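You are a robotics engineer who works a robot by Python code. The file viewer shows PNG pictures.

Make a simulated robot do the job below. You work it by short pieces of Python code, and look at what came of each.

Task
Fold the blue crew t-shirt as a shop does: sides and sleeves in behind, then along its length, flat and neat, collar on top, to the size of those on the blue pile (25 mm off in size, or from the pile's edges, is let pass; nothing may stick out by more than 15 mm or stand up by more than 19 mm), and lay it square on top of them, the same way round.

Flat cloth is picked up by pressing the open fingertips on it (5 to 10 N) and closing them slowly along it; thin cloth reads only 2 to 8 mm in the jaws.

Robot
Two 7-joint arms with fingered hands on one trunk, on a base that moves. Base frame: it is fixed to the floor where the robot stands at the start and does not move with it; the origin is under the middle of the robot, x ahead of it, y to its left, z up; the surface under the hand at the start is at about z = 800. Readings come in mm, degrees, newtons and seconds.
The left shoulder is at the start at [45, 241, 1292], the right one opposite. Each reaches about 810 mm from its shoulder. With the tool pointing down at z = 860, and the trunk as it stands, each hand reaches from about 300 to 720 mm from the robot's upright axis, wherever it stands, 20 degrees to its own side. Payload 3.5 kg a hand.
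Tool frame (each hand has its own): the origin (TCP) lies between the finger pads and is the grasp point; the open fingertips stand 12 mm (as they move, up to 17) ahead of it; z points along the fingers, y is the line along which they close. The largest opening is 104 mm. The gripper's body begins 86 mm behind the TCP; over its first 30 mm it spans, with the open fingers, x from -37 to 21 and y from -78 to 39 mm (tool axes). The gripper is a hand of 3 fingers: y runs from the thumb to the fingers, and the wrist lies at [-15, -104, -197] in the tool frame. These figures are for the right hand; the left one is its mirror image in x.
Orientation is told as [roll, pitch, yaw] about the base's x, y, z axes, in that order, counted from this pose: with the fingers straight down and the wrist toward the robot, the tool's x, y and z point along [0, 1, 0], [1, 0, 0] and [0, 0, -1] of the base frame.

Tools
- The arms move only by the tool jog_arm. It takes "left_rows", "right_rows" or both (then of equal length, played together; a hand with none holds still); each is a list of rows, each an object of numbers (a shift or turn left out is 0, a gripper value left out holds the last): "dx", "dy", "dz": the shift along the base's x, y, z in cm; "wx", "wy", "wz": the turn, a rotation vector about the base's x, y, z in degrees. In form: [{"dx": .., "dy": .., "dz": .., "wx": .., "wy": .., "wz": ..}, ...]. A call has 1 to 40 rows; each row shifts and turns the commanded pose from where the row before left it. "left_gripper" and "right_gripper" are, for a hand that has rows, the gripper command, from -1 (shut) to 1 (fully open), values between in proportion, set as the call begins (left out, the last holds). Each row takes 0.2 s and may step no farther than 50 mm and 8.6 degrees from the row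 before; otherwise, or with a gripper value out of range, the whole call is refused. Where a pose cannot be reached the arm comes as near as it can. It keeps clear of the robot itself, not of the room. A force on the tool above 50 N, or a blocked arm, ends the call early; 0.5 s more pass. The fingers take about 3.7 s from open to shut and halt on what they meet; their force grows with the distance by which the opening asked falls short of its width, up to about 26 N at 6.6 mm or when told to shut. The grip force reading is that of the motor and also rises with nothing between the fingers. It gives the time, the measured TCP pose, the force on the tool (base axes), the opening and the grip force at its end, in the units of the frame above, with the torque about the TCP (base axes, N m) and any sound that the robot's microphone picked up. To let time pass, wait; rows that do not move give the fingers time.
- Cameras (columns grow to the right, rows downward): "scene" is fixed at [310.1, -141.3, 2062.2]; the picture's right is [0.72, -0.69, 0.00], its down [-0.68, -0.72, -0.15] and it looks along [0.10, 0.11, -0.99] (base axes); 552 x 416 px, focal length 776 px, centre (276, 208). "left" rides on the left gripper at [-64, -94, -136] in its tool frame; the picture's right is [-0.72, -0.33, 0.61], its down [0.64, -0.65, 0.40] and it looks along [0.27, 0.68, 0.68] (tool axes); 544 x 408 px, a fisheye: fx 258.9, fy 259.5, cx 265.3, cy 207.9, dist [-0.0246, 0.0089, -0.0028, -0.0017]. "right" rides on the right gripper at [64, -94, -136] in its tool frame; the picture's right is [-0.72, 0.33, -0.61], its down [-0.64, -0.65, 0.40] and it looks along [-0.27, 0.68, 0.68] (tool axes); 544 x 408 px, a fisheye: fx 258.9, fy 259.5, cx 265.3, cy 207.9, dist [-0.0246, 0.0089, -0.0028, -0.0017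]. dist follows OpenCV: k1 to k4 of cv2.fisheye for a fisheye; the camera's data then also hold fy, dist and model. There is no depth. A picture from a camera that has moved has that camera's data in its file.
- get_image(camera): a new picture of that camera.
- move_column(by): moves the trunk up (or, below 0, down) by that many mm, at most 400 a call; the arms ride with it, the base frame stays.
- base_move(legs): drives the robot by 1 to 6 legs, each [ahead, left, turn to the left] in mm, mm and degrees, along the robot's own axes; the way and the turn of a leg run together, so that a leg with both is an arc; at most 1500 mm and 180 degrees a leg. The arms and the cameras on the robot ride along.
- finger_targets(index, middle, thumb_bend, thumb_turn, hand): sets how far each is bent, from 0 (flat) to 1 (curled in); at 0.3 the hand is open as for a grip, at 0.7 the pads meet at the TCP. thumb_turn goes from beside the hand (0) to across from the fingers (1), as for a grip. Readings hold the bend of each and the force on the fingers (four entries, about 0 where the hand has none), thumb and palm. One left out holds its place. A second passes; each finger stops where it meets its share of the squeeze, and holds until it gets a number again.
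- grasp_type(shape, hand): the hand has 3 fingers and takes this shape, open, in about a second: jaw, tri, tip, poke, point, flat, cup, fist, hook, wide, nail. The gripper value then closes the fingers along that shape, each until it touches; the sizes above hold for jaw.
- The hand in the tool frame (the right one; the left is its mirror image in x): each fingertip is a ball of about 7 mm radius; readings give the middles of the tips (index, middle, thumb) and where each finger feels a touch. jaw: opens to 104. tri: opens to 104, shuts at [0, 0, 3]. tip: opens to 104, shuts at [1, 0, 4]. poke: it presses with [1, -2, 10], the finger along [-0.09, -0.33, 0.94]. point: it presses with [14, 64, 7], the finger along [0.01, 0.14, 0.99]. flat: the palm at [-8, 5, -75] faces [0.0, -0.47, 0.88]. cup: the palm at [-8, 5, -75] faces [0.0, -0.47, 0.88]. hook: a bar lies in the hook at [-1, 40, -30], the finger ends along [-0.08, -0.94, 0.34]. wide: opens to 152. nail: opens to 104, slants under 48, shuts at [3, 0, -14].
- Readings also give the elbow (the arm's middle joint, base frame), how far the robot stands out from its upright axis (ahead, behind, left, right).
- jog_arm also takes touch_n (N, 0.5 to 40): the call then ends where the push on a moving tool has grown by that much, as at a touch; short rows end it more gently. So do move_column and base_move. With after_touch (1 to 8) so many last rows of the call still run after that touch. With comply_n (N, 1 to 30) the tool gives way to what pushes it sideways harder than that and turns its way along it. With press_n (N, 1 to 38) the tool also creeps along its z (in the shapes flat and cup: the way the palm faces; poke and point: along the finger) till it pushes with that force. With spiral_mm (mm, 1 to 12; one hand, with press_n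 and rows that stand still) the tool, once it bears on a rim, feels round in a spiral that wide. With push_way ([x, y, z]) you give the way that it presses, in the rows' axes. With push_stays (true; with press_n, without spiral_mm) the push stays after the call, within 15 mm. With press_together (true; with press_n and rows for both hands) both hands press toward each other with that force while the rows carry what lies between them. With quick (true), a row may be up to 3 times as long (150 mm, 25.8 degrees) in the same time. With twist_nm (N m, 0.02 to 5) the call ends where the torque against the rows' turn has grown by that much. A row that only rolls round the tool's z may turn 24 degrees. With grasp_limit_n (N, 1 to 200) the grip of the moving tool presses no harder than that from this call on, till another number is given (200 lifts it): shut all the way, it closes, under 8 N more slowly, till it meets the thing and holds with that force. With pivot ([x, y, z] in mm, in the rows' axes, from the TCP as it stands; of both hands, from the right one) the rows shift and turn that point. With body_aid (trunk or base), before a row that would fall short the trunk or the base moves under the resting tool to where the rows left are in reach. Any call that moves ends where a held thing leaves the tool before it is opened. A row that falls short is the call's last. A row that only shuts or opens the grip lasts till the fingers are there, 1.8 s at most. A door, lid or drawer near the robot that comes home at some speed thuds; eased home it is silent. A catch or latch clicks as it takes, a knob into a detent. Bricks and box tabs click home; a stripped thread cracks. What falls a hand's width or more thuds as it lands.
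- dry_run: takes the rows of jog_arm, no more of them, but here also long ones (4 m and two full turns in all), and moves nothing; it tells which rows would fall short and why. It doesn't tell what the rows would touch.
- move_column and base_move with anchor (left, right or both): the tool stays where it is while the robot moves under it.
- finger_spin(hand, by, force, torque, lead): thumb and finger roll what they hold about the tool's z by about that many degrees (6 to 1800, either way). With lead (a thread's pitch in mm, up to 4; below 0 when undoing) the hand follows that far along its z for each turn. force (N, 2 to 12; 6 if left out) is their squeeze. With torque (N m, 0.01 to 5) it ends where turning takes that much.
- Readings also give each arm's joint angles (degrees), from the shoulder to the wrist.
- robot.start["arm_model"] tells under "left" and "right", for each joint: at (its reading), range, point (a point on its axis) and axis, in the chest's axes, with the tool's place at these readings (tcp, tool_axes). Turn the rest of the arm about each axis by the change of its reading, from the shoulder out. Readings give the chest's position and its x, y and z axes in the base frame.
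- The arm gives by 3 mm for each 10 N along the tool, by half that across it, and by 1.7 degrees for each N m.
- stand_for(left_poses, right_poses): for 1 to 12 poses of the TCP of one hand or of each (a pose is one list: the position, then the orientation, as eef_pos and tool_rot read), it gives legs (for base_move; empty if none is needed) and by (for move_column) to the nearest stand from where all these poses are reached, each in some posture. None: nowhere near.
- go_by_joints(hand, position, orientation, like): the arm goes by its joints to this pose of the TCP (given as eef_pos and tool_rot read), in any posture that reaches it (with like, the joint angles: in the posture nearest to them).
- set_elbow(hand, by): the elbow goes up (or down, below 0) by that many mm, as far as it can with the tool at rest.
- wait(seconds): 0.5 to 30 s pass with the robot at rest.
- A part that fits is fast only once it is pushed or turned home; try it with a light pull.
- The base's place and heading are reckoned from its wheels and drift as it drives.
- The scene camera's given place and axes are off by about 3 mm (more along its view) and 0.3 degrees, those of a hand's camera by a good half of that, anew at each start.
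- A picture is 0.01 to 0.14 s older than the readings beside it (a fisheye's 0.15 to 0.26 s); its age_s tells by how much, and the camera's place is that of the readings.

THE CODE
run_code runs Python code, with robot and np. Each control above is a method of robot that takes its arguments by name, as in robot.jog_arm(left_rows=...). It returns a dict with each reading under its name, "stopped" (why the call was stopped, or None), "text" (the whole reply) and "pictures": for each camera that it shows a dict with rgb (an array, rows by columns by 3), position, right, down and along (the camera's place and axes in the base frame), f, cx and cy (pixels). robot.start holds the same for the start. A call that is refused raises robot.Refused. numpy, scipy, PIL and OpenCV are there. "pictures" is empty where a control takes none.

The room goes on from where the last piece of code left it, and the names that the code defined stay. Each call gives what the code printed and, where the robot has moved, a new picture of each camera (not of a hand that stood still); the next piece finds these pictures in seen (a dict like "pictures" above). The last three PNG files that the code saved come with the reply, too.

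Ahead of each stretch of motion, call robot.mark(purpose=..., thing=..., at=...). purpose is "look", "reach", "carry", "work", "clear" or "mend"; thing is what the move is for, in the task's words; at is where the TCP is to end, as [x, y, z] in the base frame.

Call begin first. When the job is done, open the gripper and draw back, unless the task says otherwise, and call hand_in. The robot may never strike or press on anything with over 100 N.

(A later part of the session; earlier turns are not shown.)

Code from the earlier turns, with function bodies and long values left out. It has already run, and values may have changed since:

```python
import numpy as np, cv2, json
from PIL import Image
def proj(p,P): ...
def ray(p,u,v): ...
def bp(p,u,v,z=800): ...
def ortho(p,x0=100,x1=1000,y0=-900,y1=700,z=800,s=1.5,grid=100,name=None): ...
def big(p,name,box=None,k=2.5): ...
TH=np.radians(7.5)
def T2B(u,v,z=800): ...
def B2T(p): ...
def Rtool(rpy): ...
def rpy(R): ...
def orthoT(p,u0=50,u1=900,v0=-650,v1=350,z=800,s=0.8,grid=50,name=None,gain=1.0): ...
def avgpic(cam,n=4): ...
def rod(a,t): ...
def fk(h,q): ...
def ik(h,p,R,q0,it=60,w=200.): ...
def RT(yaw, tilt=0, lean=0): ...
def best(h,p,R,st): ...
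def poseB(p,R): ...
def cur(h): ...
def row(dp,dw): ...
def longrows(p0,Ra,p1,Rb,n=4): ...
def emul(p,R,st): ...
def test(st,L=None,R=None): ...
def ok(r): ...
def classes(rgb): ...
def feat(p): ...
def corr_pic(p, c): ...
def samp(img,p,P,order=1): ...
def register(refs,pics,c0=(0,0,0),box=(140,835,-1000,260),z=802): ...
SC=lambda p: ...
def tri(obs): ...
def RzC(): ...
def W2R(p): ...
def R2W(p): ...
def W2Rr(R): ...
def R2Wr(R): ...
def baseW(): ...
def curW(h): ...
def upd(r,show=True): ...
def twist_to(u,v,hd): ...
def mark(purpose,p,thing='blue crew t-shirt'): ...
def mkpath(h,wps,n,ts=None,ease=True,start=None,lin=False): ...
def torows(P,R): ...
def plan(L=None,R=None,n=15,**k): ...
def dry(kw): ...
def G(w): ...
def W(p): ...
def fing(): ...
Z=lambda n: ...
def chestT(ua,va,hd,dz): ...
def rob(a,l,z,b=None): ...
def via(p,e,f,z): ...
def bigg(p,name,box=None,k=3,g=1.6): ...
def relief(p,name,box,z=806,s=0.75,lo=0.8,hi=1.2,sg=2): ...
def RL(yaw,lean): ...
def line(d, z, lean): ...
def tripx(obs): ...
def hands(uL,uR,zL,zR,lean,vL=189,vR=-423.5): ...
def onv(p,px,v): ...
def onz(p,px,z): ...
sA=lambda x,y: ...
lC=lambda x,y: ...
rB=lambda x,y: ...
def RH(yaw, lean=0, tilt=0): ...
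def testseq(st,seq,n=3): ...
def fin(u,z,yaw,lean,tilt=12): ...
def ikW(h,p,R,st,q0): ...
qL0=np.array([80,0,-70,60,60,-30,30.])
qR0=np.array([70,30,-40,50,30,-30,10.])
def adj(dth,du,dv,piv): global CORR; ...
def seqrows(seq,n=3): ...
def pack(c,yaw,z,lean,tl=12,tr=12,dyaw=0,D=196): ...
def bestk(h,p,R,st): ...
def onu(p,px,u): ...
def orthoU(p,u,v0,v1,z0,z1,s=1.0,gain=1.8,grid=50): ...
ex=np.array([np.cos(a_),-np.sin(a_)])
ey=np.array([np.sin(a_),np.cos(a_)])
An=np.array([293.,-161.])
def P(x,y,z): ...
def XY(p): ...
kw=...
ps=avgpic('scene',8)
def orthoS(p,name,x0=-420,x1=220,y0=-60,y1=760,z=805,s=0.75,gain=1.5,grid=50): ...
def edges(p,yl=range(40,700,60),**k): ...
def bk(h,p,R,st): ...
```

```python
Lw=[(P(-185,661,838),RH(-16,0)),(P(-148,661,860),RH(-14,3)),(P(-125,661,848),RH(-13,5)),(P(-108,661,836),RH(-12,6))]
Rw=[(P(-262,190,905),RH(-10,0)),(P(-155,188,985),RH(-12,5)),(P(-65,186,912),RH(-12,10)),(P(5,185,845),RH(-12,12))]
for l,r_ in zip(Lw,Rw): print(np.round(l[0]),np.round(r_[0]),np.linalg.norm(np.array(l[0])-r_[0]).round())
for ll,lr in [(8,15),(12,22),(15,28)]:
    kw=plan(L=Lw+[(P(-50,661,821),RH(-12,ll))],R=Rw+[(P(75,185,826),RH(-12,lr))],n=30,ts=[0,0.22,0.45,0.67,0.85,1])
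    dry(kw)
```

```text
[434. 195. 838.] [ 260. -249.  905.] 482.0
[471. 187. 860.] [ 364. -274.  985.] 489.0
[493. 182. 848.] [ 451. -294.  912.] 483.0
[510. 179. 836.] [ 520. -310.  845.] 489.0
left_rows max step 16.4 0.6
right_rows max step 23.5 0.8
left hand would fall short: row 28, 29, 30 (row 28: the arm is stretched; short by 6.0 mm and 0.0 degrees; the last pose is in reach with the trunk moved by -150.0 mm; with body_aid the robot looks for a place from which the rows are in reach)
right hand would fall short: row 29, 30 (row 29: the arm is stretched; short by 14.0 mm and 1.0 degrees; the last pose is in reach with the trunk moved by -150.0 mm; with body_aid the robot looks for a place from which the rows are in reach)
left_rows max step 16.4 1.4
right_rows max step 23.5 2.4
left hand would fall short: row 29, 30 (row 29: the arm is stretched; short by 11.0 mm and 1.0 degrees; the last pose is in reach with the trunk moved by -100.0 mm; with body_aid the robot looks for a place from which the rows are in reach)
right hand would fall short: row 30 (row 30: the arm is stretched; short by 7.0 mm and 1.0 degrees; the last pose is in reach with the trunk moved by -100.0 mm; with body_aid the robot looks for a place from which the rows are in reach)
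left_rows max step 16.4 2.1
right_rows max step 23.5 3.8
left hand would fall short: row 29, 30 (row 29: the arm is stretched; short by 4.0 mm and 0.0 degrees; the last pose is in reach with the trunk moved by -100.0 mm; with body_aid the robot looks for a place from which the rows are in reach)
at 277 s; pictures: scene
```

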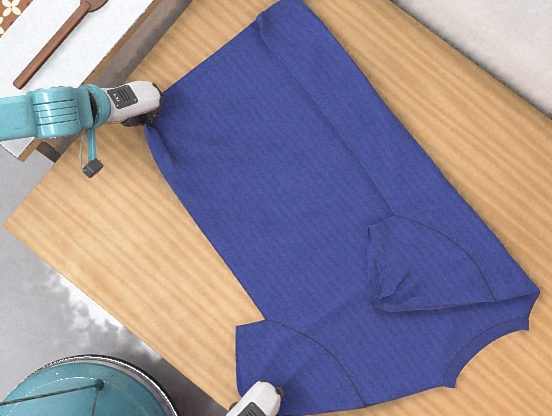

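```python
Lw=[(P(-185,661,838),RH(-16,0)),(P(-150,661,860),RH(-14,0)),(P(-135,661,856),RH(-13,0))]
Rw=[(P(-262,190,905),RH(-10,0)),(P(-160,188,985),RH(-12,0)),(P(-98,187,942),RH(-12,0))]
kw=plan(L=Lw,R=Rw,n=17,ts=[0,0.35,0.73,1])
seq=[[Lw[-1],Rw[-1]],[(P(-85,661,834),RH(-12,-25)),(P(28,185,840),RH(-12,-25))]]
t=testseq((-60,-35,0.4,-150),seq);print(t)
if dry(kw) and t.startswith('every'):
    mark('work',P(28,185,840))
    r=upd(robot.jog_arm(**kw))
    Image.fromarray(r['pictures']['scene']['rgb']).save('a.png')
    r=upd(robot.base_move(legs=[twist_to(-60,-35,0.4)],anchor='both'))
    ps=avgpic('scene',6);orthoS(SC(ps),'s.png')
```

```text
left_rows max step 8.4 0.4
right_rows max step 25.7 0.4
every row is in reach
every row is in reach
t 280.5 stopped None baseW [-232.2  -34.6    0.4] chest [-166.  -31. 1142.] pitch 10.6
  left [482.1 186.3 851.7] rot [ -0.1   0.4 -12.9] F [-0.2  0.4  0.6] w 0.0 gf 26.1 elb [ 129.  324. 1106.] q [ 95  27 -98  55  80 -43  21]
  right [ 418.7 -287.   938.6] rot [ -0.2   0.1 -12. ] F [-0.1 -0.3  0.7] w 0.0 gf 25.2 elb [  97. -451. 1096.] q [ 88  42 -72  88  50 -79  57]
Traceback (most recent call last):
  File "code102", line 10, in <module>
    Image.fromarray(r['pictures']['scene']['rgb']).save('a.png')
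                    ~~~~~~~~~~~~~^^^^^^^^^
KeyError: 'scene'
at 281 s; pictures: scene, right, left
```

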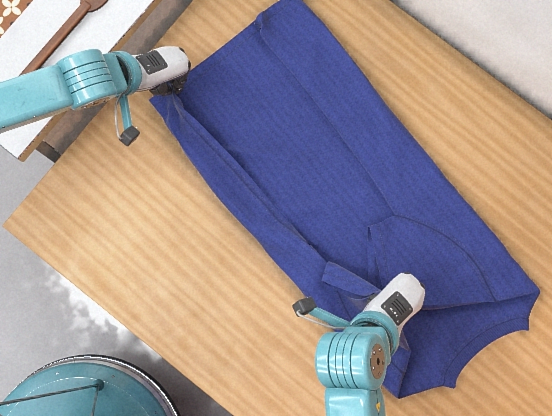

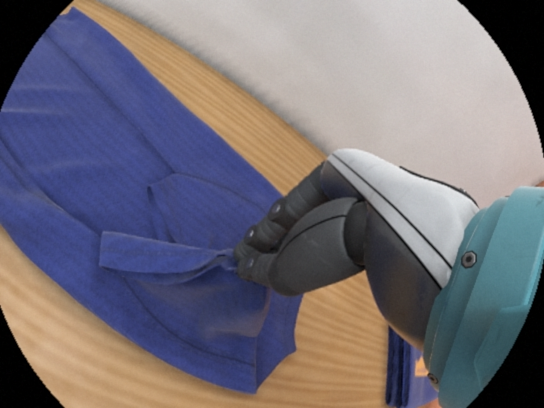

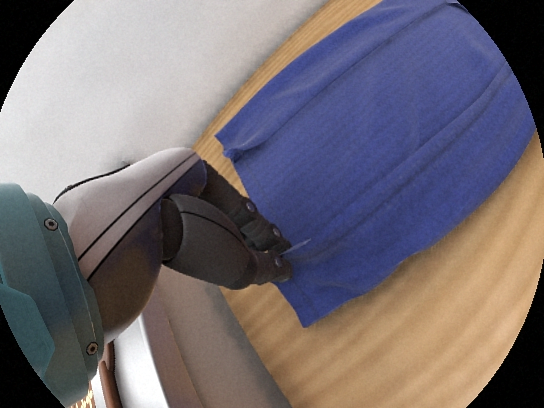

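```python
r=upd(robot.base_move(legs=[twist_to(-60,-35,0.4)],anchor='both'))
ps=avgpic('scene',6);orthoS(SC(ps),'s.png');edges(SC(ps))
pr=avgpic('right',4);pl=avgpic('left',4)
Image.fromarray(np.vstack([np.array(orthoT(W(pr),280,780,-520,280,804,0.8,gain=1.3)),np.array(orthoT(W(pl),280,780,-520,280,804,0.8,gain=1.3))])).save('o.png')
print(XY(curW('left')[0]),XY(curW('right')[0]))
```

```text
t 285.2 stopped None baseW [-52.3 -34.1   0.6] chest [  10.  -32. 1141.] pitch 10.7
  left [485.9 186.3 851.3] rot [ -0.1   0.3 -12.8] F [ 0.3 -0.   0.9] w 0.0 gf 25.9 elb [ 225.  439. 1123.] q [  99   54 -105  112   50  -53   61]
  right [ 423.6 -287.4  938.1] rot [  0.1   0.3 -12. ] F [ 0.4 -0.7  0.4] w 0.0 gf 26.0 elb [ 191. -527. 1096.] q [ 82  63 -69 133  50 -91  77]
40 (-204, 114); 100 (-242, 114); 160 (-242, 117); 220 (-420, 117); 280 (-420, 118); 340 (-187, 120); 400 (-188, 120); 460 (-192, 123); 520 (-191, 128); 580 (-187, 130); 640 (-180, 129); 
[-132.8  663.2] [-93.6 187.1]
at 285 s; pictures: scene, right, left, s.png, o.png
```

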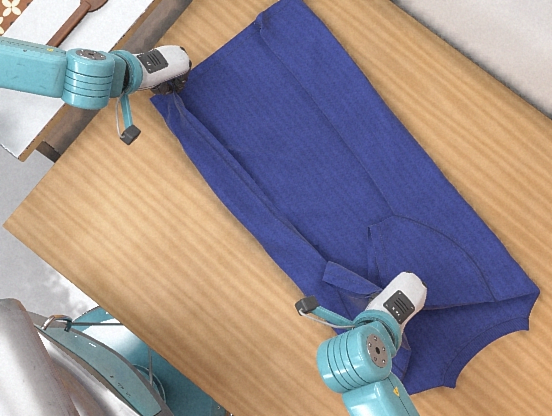

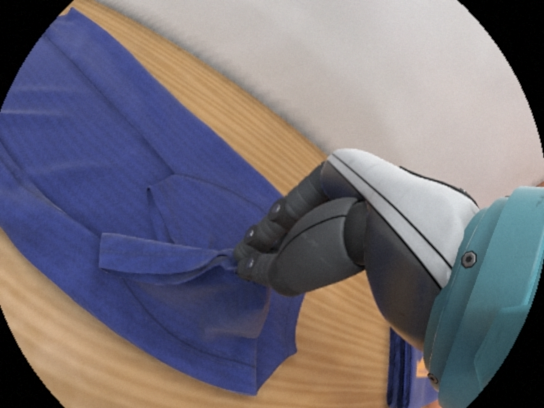

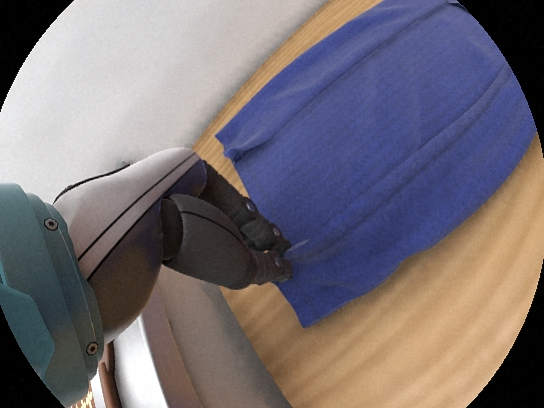

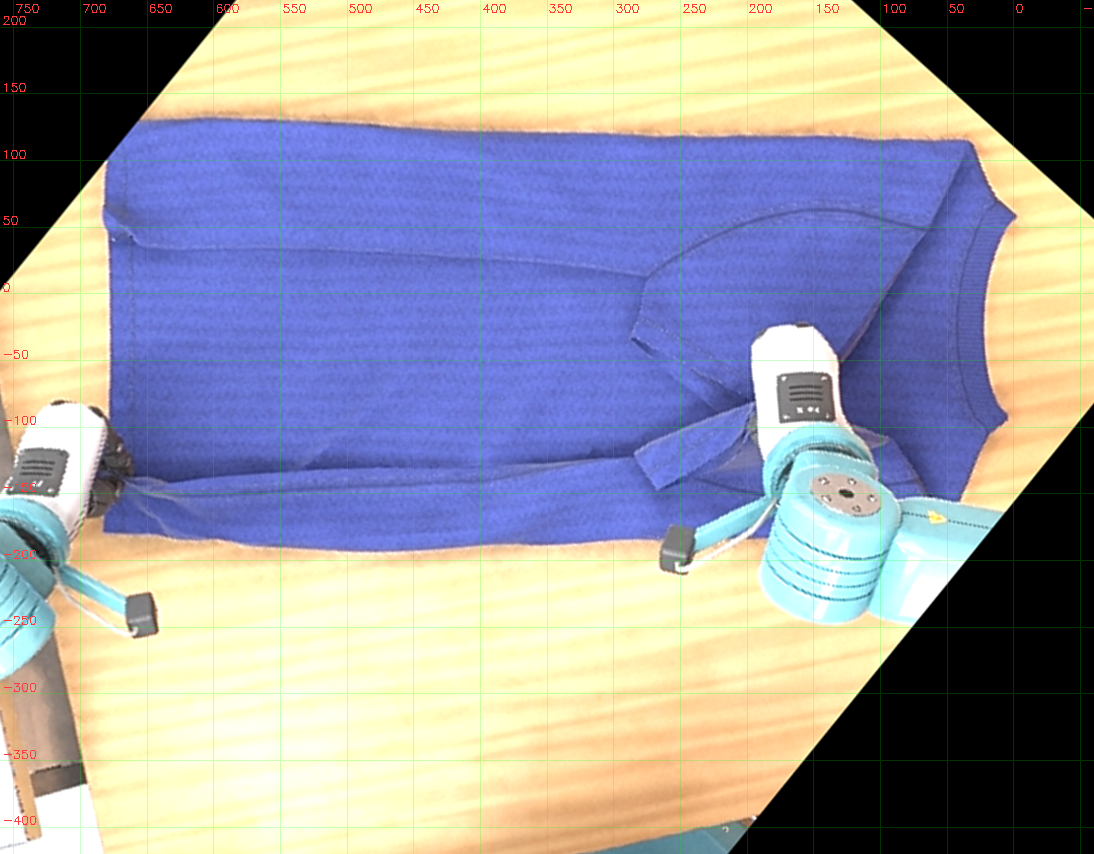

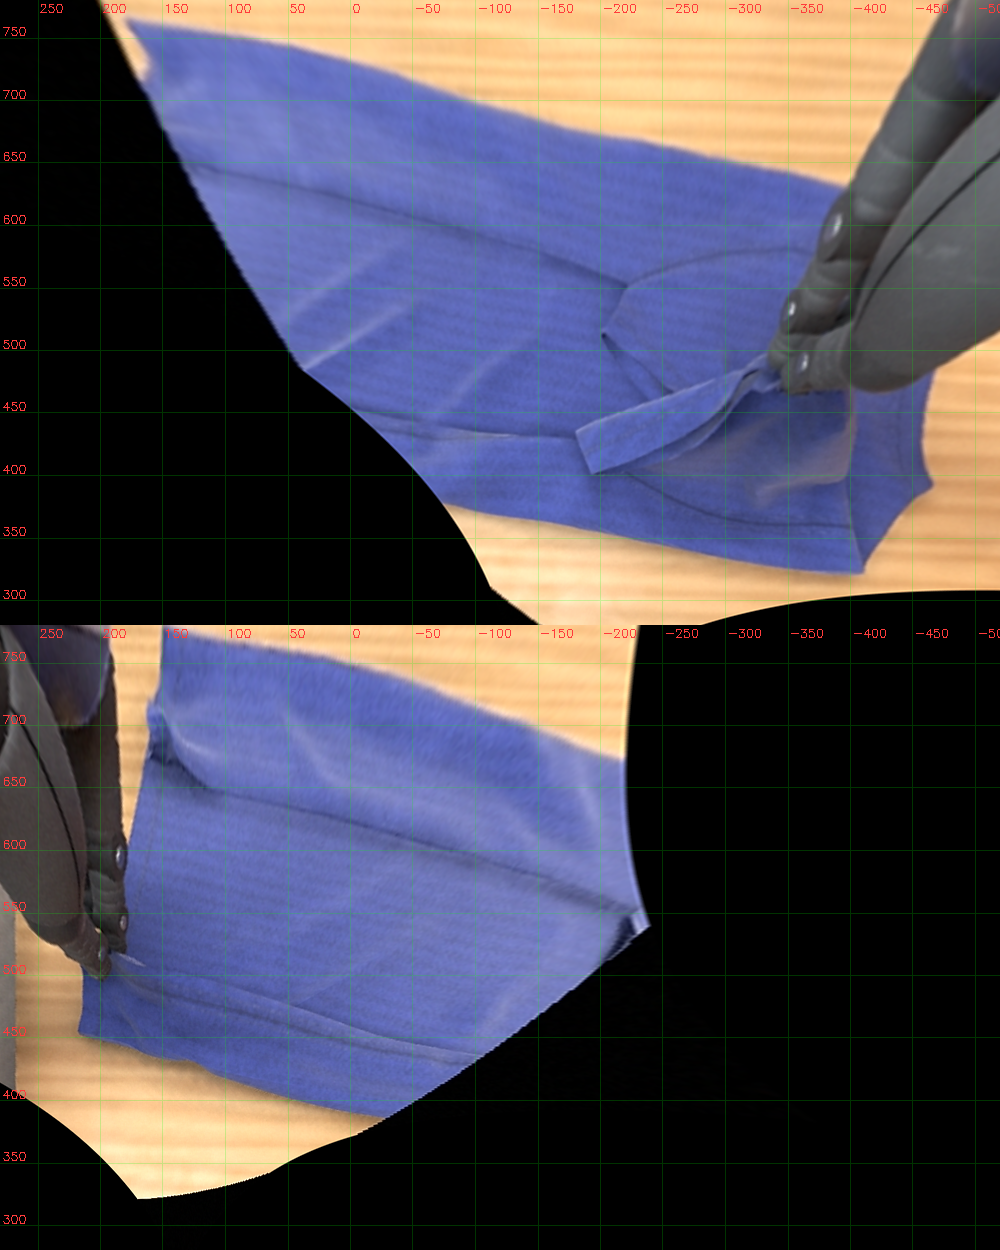

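```python
Lw=[(P(-98,662,843),RH(-12,-10)),(P(-60,662,833),RH(-12,-22))]
Rw=[(P(-35,186,890),RH(-12,-10)),(P(18,185,845),RH(-12,-22))]
kw=plan(L=Lw,R=Rw,n=11,ts=[0,0.5,1])
if dry(kw):
    r=upd(robot.jog_arm(**kw))
    ps=avgpic('scene',6);orthoS(SC(ps),'s.png');edges(SC(ps))
    pr=avgpic('right',4);pl=avgpic('left',4)
    orthoS(W(pr),'r.png',gain=1.3)
```

```text
left_rows max step 8.6 2.6
right_rows max step 16.7 2.6
every row is in reach
t 288.1 stopped None baseW [-52.2 -34.1   0.6] chest [  11.  -32. 1141.] pitch 10.7
  left [556.8 168.7 832.7] rot [  0.1  22.  -12. ] F [-1.4 -0.8  1.5] w 0.0 gf 25.9 elb [ 304.  331. 1115.] q [  97   28 -101   66   85  -64   28]
  right [ 532.7 -313.2  844.4] rot [ -0.2  21.9 -12.1] F [-0.1 -1.1  0.1] w 0.0 gf 25.9 elb [ 262. -457. 1064.] q [ 80  43 -71  80  64 -82  47]
40 (-151, 114); 100 (-166, 114); 160 (-166, 117); 220 (-420, 117); 280 (-420, 118); 340 (-164, 120); 400 (-163, 121); 460 (-164, 123); 520 (-162, 128); 580 (-155, 131); 640 (-150, 129);
at 288 s; pictures: scene, right, left, s.png, r.png
```

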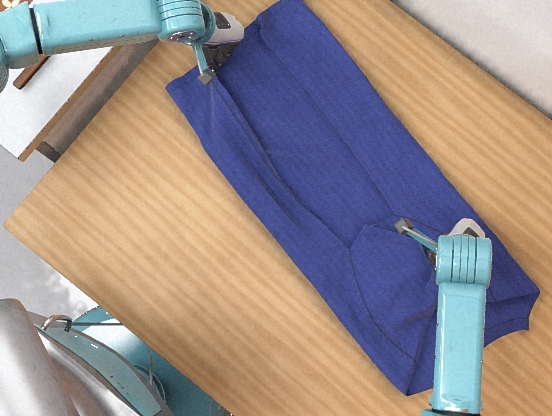

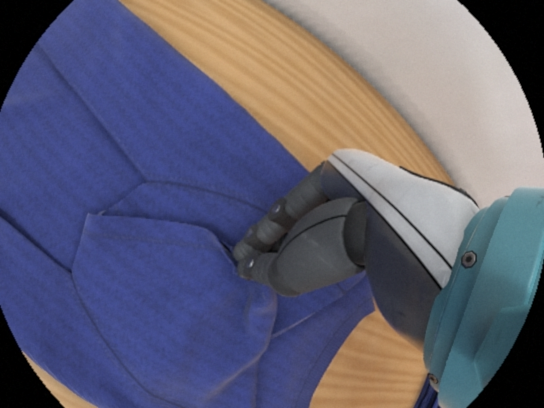

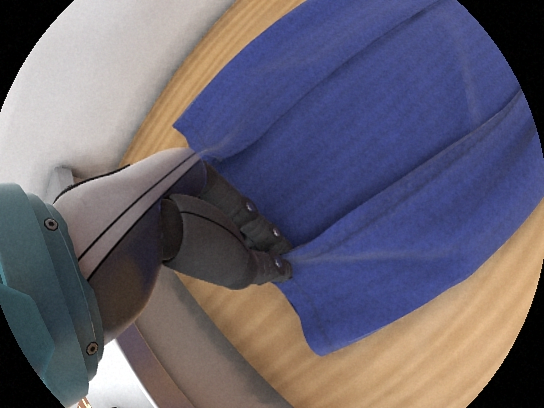

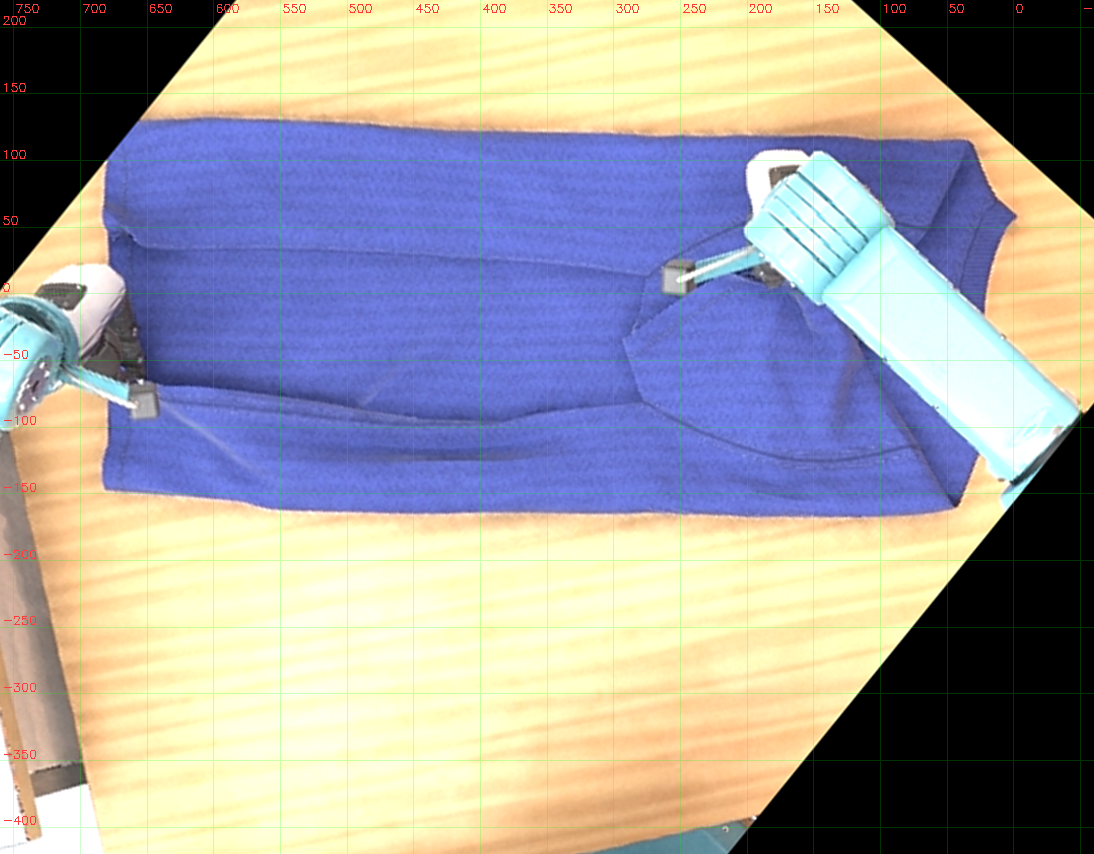

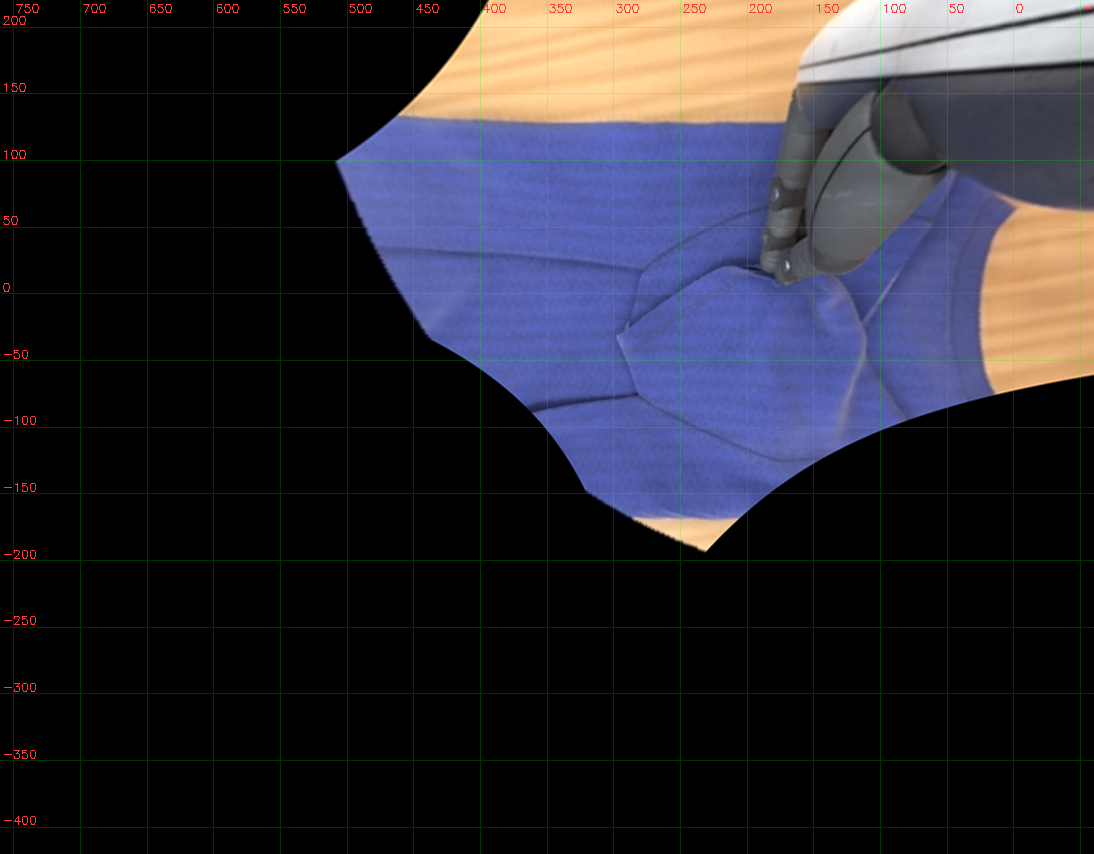

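```python
kw=plan(L=[(P(-36,663,830),RH(-12,-24))],R=[(P(48,176,838),RH(-12,-24))],n=6)
if dry(kw):
    r=upd(robot.jog_arm(**kw))
    ps=avgpic('scene',6);orthoS(SC(ps),'s.png',x0=-250,s=0.7);edges(SC(ps))
```

```text
left_rows max step 5.1 0.4
right_rows max step 6.7 0.4
every row is in reach
t 290.0 stopped None baseW [-52.2 -34.1   0.6] chest [  11.  -32. 1141.] pitch 10.7
  left [580.8 166.4 830.7] rot [  0.   23.9 -12. ] F [-0.8 -0.9  1.3] w 0.0 gf 25.9 elb [ 317.  294. 1107.] q [ 96  21 -99  51  89 -66  19]
  right [ 559.2 -327.8  838.3] rot [  0.1  23.8 -11.8] F [ 0.1 -1.   0. ] w 0.0 gf 26.3 elb [ 277. -436. 1065.] q [ 82  38 -70  66  66 -80  38]
40 (-148, 114); 100 (-154, 128); 160 (-154, 125); 220 (-420, 117); 280 (-420, 118); 340 (-150, 120); 400 (-147, 121); 460 (-144, 124); 520 (-145, 128); 580 (-141, 131); 640 (-136, 129);
at 294 s; pictures: scene, right, left, s.png
```

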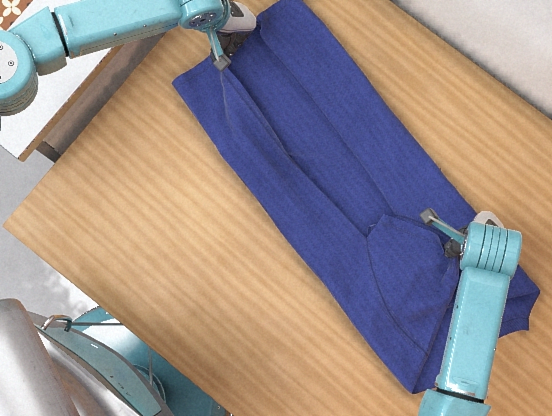

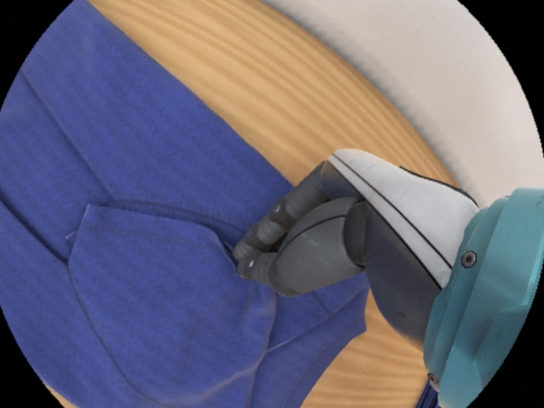

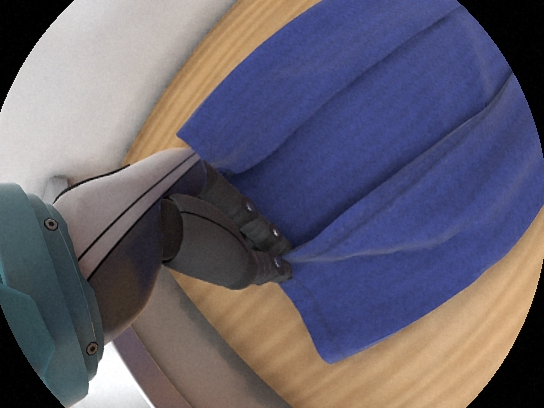

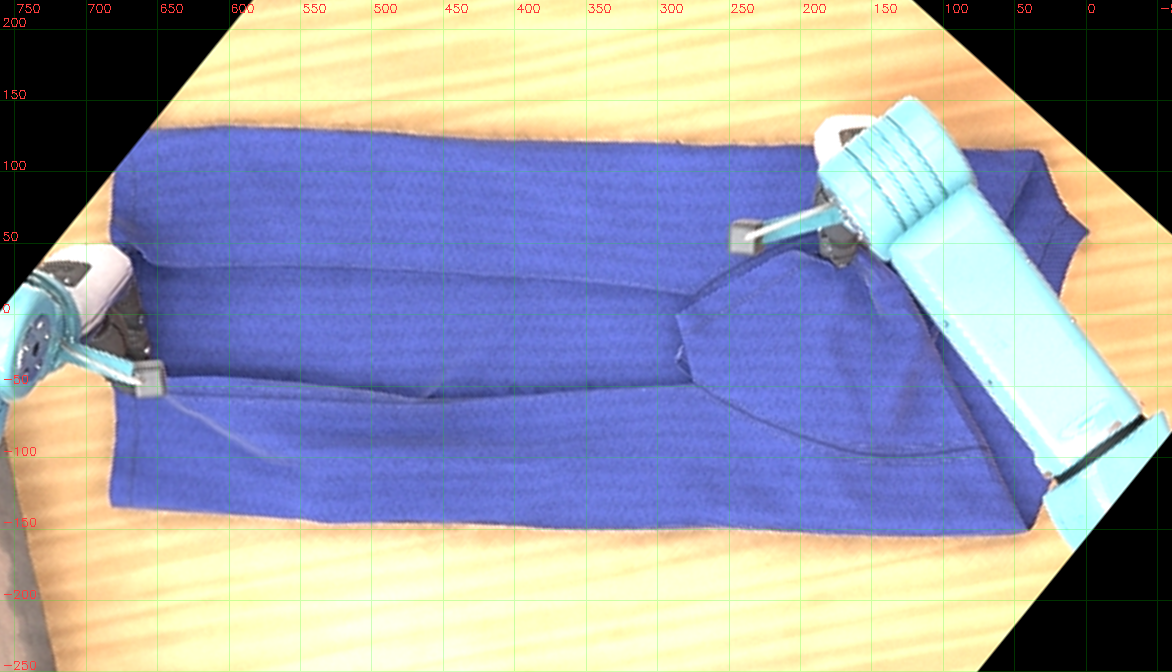

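```python
mark('clear',P(70,176,920))
kw=plan(L=[(P(-22,663,832),RH(-12,-22)),(P(-12,660,860),RH(-10,-14)),(P(-30,650,925),RH(0,0))],R=[(P(66,176,838),RH(-12,-22)),(P(76,176,865),RH(-10,-14)),(P(50,200,930),RH(0,0))],n=11,ts=[0,0.25,0.55,1])
if dry(kw):
    robot.jog_arm(left_rows=Z(5),right_rows=Z(5),left_gripper=G(28),right_gripper=G(28))
    r=upd(robot.jog_arm(**kw))
    ps=avgpic('scene',6);orthoS(SC(ps),'s.png',x0=-250,s=0.7);edges(SC(ps))
    pr=avgpic('right',5);pl=avgpic('left',5)
    bigg(pr,'r.png',(40,150,380,408),3,1.6);bigg(pl,'l.png',(240,130,500,408),3,1.4)
```

```text
left_rows max step 17.5 4.2
right_rows max step 19.7 4.2
every row is in reach
t 300.3 stopped None baseW [-52.2 -34.1   0.6] chest [  11.  -32. 1141.] pitch 10.7
  left [583.1 151.8 924.2] rot [-0.1  0.4  0.2] F [-0.1 -0.2  0. ] w 30.0 gf 0.1 elb [ 286.  364. 1167.] q [ 109   35 -105   89   64  -60   63]
  right [ 566.5 -305.   930.5] rot [ 0.3  0.1 -0.1] F [ 0.2 -0.3  0.5] w 28.8 gf 0.1 elb [ 241. -487. 1088.] q [ 84  51 -69  96  55 -72  45]
40 (-148, 114); 100 (-154, 114); 160 (-154, 89); 220 (-420, 117); 280 (-420, 118); 340 (-150, 120); 400 (-148, 121); 460 (-146, 124); 520 (-147, 128); 580 (-142, 131); 640 (-136, 129);
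at 300 s; pictures: scene, right, left, s.png, r.png, l.png
```

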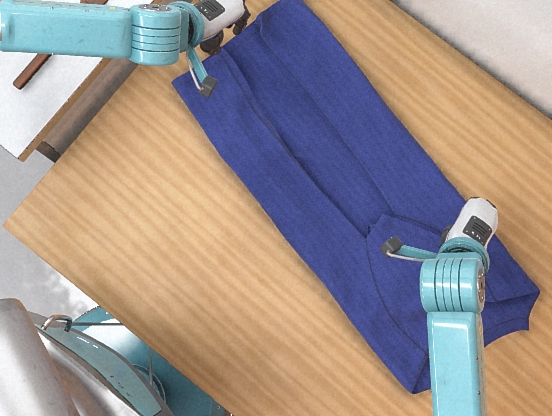

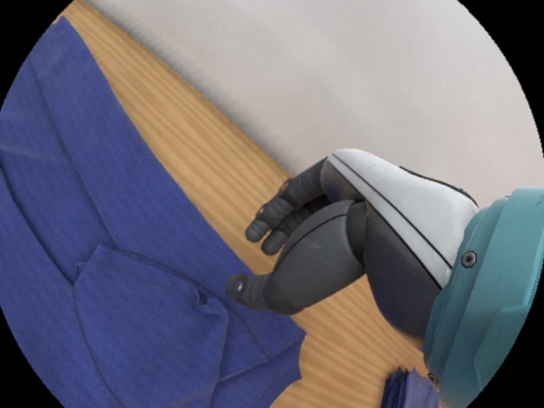

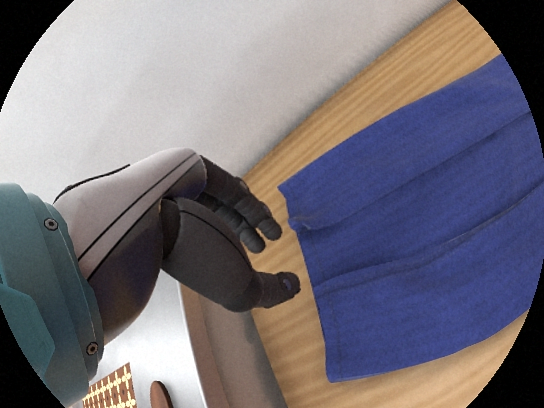

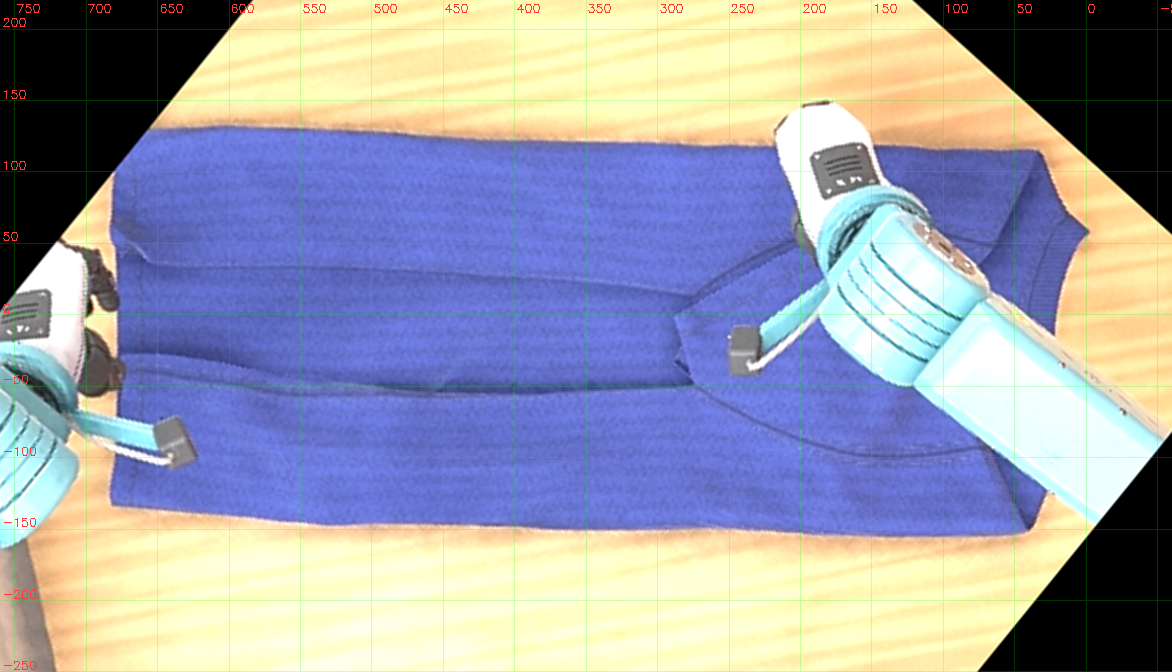

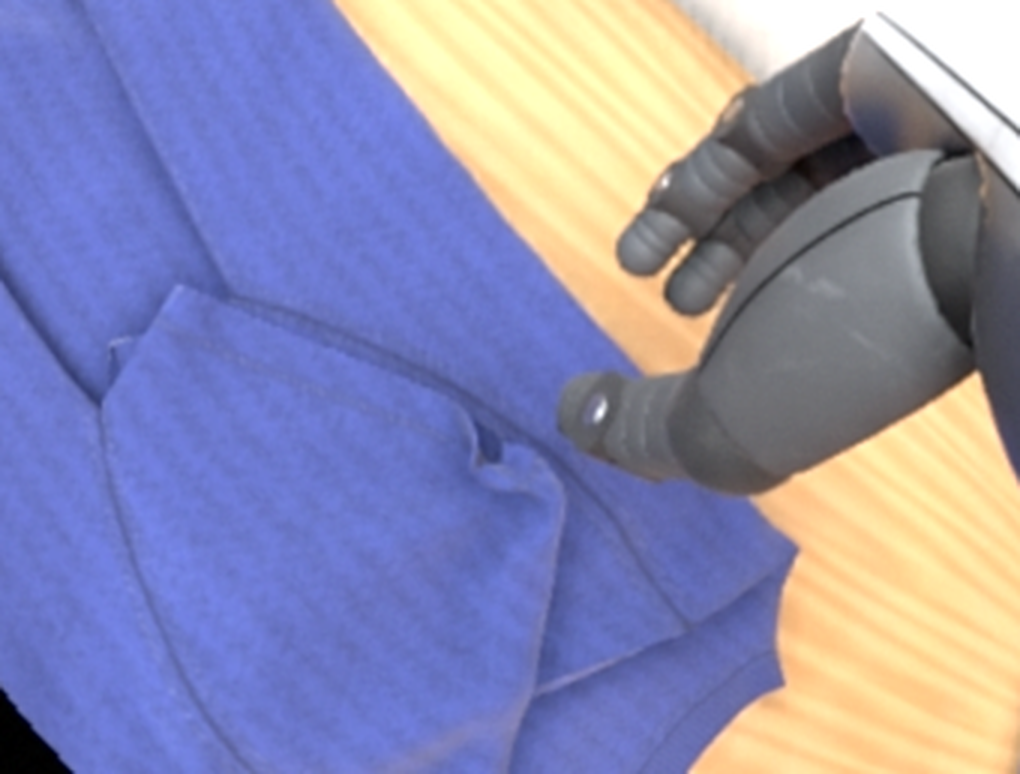

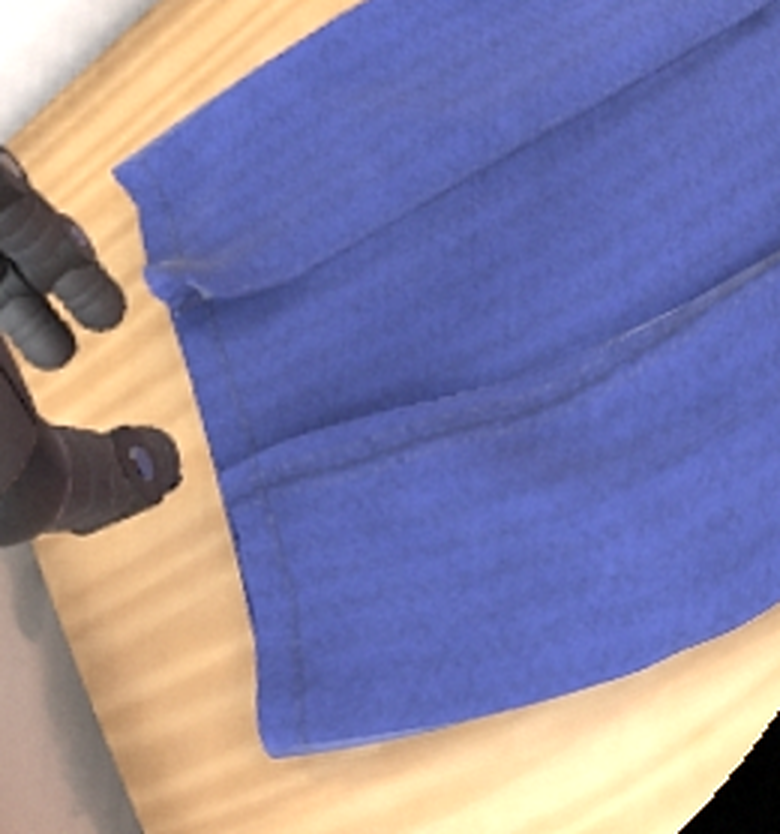

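```python
for nm,px,z in [('tip',(224,305),820),('notch',(202,303),815),('peak',(194,286),822),('underarm',(100,245),812),('topline',(220,380),812),('bump',(222,318),820)]:
    q=onz(W(pr),px,z);print(nm,q,XY(q))
bigg(pr,'r.png',(160,260,260,350),10,1.7)
```

```text
tip [ 568. -346.  820.] [ 59.9 160.3]
notch [ 557. -324.  815.] [ 44.5 179.5]
peak [ 565. -306.  822.] [ 48.5 198.8]
underarm [ 540. -205.  812.] [  2.7 292.2]
topline [ 492. -382.  812.] [ -6.8 109. ]
bump [ 554. -350.  820.] [ 47.  153.4]
at 300 s; pictures: r.png
```

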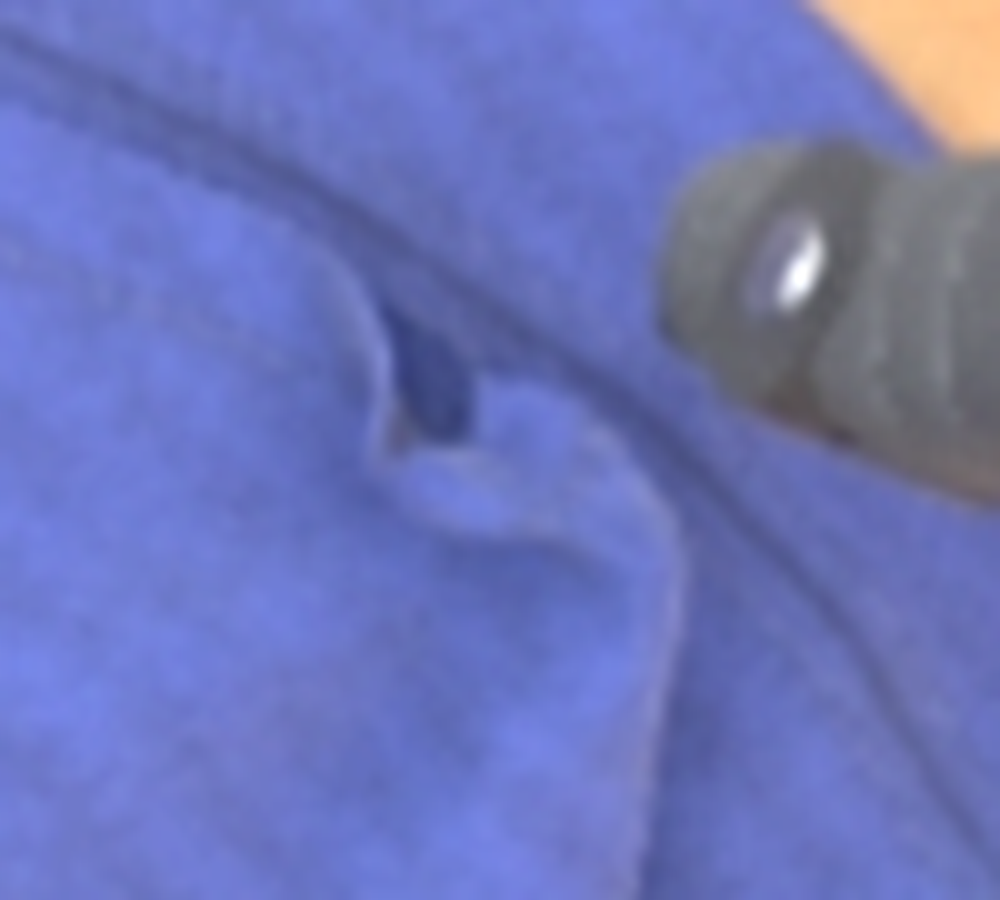

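```python
kw=plan(R=[(P(20,186,850),RH(-5,0)),(P(22,181,823),RH(-8,0)),(P(46,172,822),None),(P(70,163,822),None),(P(80,163,838),None),(P(85,200,915),RH(0,0))],n=20,ts=[0,0.25,0.4,0.57,0.74,0.83,1])
if dry(kw):
    mark('work',P(70,163,822))
    r=upd(robot.jog_arm(**kw,right_gripper=G(6)))
    ps=avgpic('scene',6);orthoS(SC(ps),'s.png',x0=-250,s=0.7);edges(SC(ps))
    pr=avgpic('right',5)
    bigg(pr,'r.png',(40,180,380,408),3,1.6)
```

```text
right_rows max step 27.8 2.6
every row is in reach
t 304.8 stopped None baseW [-52.2 -34.1   0.6] chest [  10.  -32. 1142.] pitch 10.6
  left [583.2 151.7 924.4] rot [-0.1  0.4  0.1] F [ 0.4 -0.3 -0.2] w 30.0 gf 0.0 elb [ 286.  364. 1168.] q [ 109   35 -105   89   64  -60   63]
  right [ 601.8 -312.6  915.1] rot [-0.2  0.  -0.1] F [-0.1 -0.3  0. ] w 6.2 gf 0.1 elb [ 257. -468. 1085.] q [ 85  46 -70  84  55 -68  40]
40 (-148, 114); 100 (-154, 114); 160 (-153, 128); 220 (-420, 117); 280 (-420, 118); 340 (-150, 120); 400 (-147, 121); 460 (-144, 123); 520 (-146, 128); 580 (-142, 131); 640 (-136, 129);
at 305 s; pictures: scene, right, s.png, r.png
```

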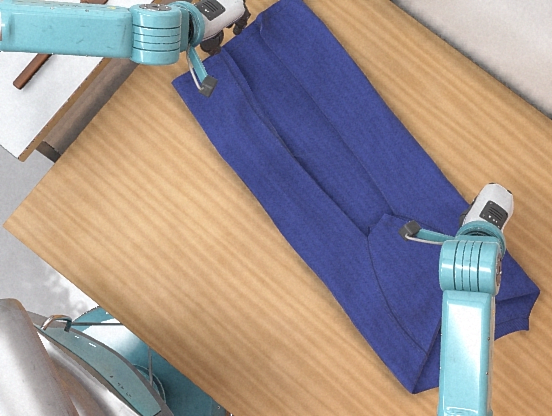

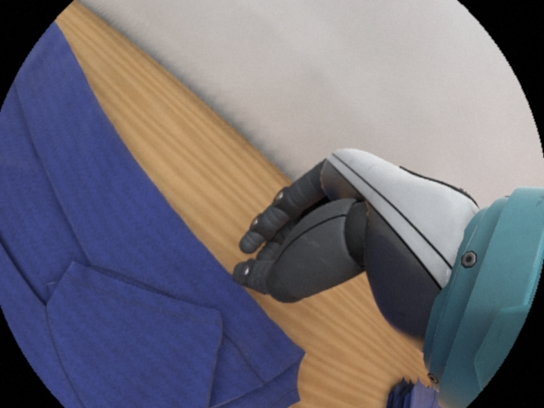

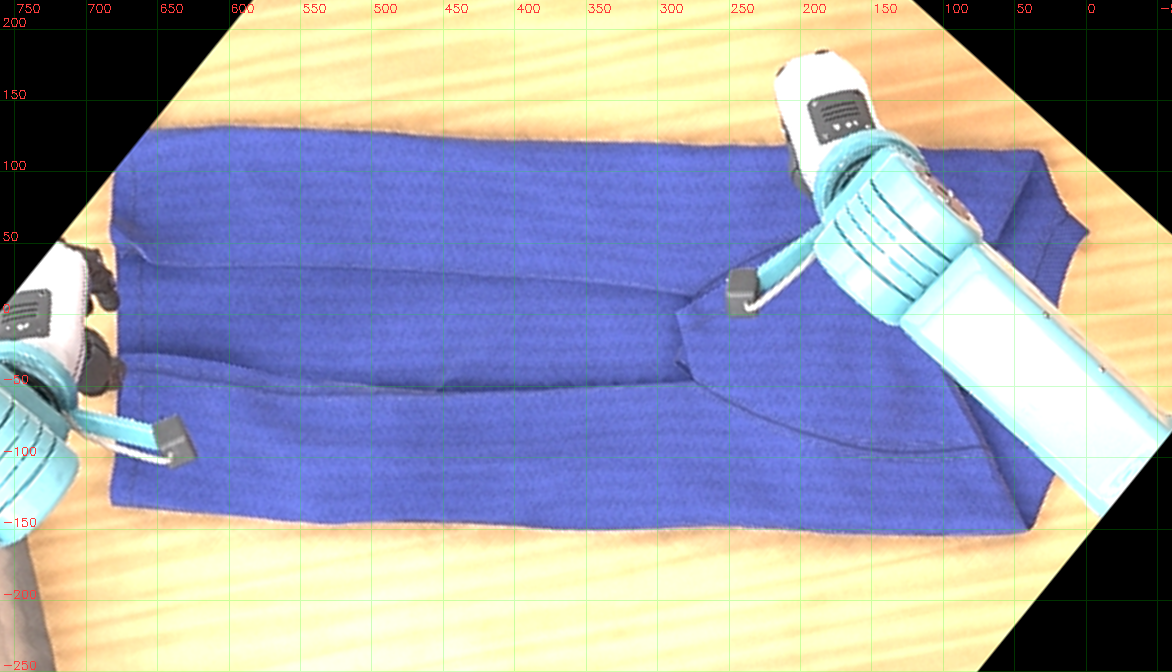

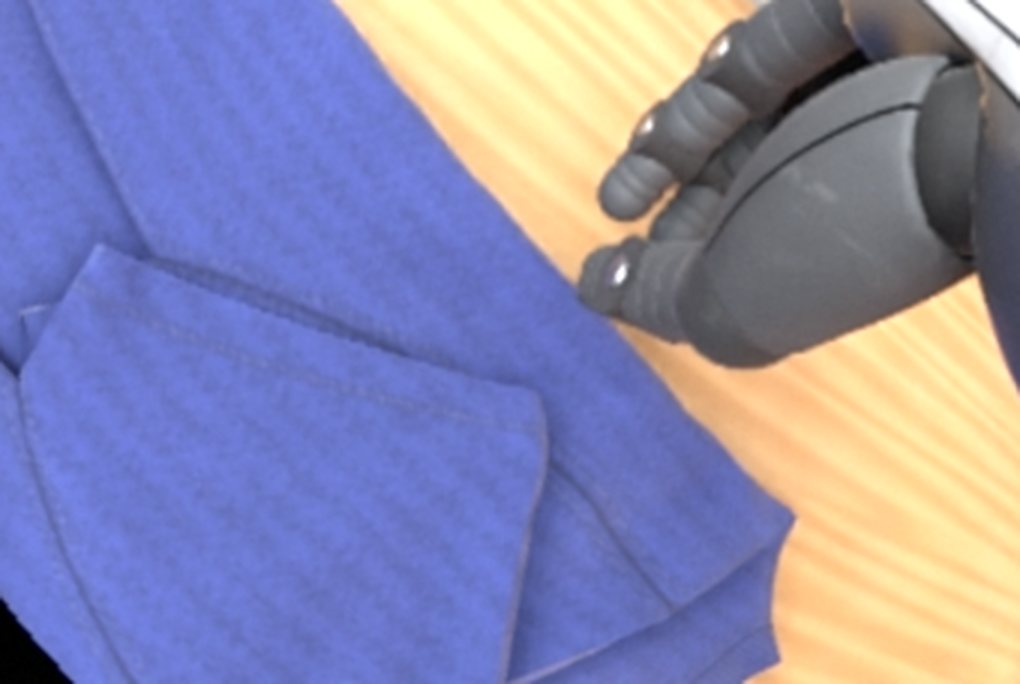

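```python
# new strip frame: x from the strip's middle, y from the collar tips
o_=np.array(P(-19,0,0)[:2]);a_=np.radians(13.7);ex=np.array([np.cos(a_),-np.sin(a_)]);ey=np.array([np.sin(a_),np.cos(a_)])
An=o_-248*ex+283*ey
orthoS(SC(ps),'s.png',x0=-220,s=0.7);edges(SC(ps))
def bk(h,p,R,st):
    qs=[np.array([110,0,-90,80,70,-70,60.]),np.array([100,0,-106,100,80,-105,165.]) if h=='left' else np.array([90,50,-100,60,70,-40,0.]),np.array([60,20,-30,70,20,-50,10.])]
    b=1e9
    for q in qs:
        b=min(b,ikW(h,p,R,st,q)[1])
        if b<0.5:break
    return round(b)
for hd in (10,15,20,25):
  for ub,vb in [(20,-30),(0,10),(30,-70)]:
    st=(ub,vb,hd,-150)
    print(st,'L',[bk('left',P(-85,657,815),RH(y,0,t),st) for y,t in [(76,10),(62,10),(62,0)]],'R',[bk('right',P(85,657,815),RH(y,0,t),st) for y,t in [(76,0),(66,0),(66,8),(56,0),(56,8)]])
for hd in (10,15,20,25):
  for ub in (-50,0):
    st=(ub,-320,hd,-150)
    print(st,[(D,[bk('left',P(-114,55+D,818),RH(y,0),st) for y in (76,66)],bk('right',P(114,50+D,818),RH(76,0),st)) for D in (0,50,100,150)])
```

```text
40 (-133, 132); 100 (-137, 131); 160 (-138, 144); 220 (-420, 131); 280 (-420, 129); 340 (-420, 130); 400 (-138, 129); 460 (-137, 131); 520 (-141, 133); 580 (-138, 134); 640 (-134, 132); 
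(20, -30, 10, -150) L [0, 0, 0] R [31, 18, 4, 8, 0]
(0, 10, 10, -150) L [0, 0, 0] R [31, 18, 3, 7, 0]
(30, -70, 10, -150) L [0, 0, 0] R [41, 30, 14, 19, 10]
(20, -30, 15, -150) L [0, 0, 0] R [10, 0, 0, 0, 0]
(0, 10, 15, -150) L [0, 0, 0] R [11, 0, 0, 0, 0]
(30, -70, 15, -150) L [0, 0, 0] R [20, 8, 0, 1, 0]
(20, -30, 20, -150) L [0, 0, 0] R [0, 0, 0, 0, 0]
(0, 10, 20, -150) L [0, 0, 0] R [0, 0, 0, 0, 0]
(30, -70, 20, -150) L [0, 0, 0] R [2, 0, 0, 0, 0]
(20, -30, 25, -150) L [0, 0, 0] R [0, 0, 0, 0, 0]
(0, 10, 25, -150) L [0, 0, 0] R [0, 0, 0, 0, 0]
(30, -70, 25, -150) L [0, 0, 0] R [0, 0, 0, 0, 0]
(-50, -320, 10, -150) [(0, [49, 41], 0), (50, [20, 12], 0), (100, [0, 0], 0), (150, [0, 0], 0)]
(0, -320, 10, -150) [(0, [47, 42], 0), (50, [18, 12], 0), (100, [0, 0], 0), (150, [0, 0], 0)]
(-50, -320, 15, -150) [(0, [68, 59], 0), (50, [38, 30], 0), (100, [10, 1], 0), (150, [0, 0], 0)]
(0, -320, 15, -150) [(0, [64, 58], 0), (50, [34, 28], 0), (100, [6, 0], 0), (150, [0, 0], 0)]
(-50, -320, 20, -150) [(0, [86, 77], 0), (50, [57, 48], 0), (100, [29, 19], 0), (150, [3, 0], 0)]
(0, -320, 20, -150) [(0, [81, 73], 0), (50, [51, 44], 0), (100, [22, 15], 0), (150, [0, 0], 0)]
(-50, -320, 25, -150) [(0, [111, 103], 0), (50, [75, 66], 0), (100, [48, 38], 0), (150, [22, 11], 0)]
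(0, -320, 25, -150) [(0, [96, 88], 0), (50, [67, 59], 0), (100, [39, 30], 0), (150, [12, 3], 0)]
at 305 s; pictures: s.png
```

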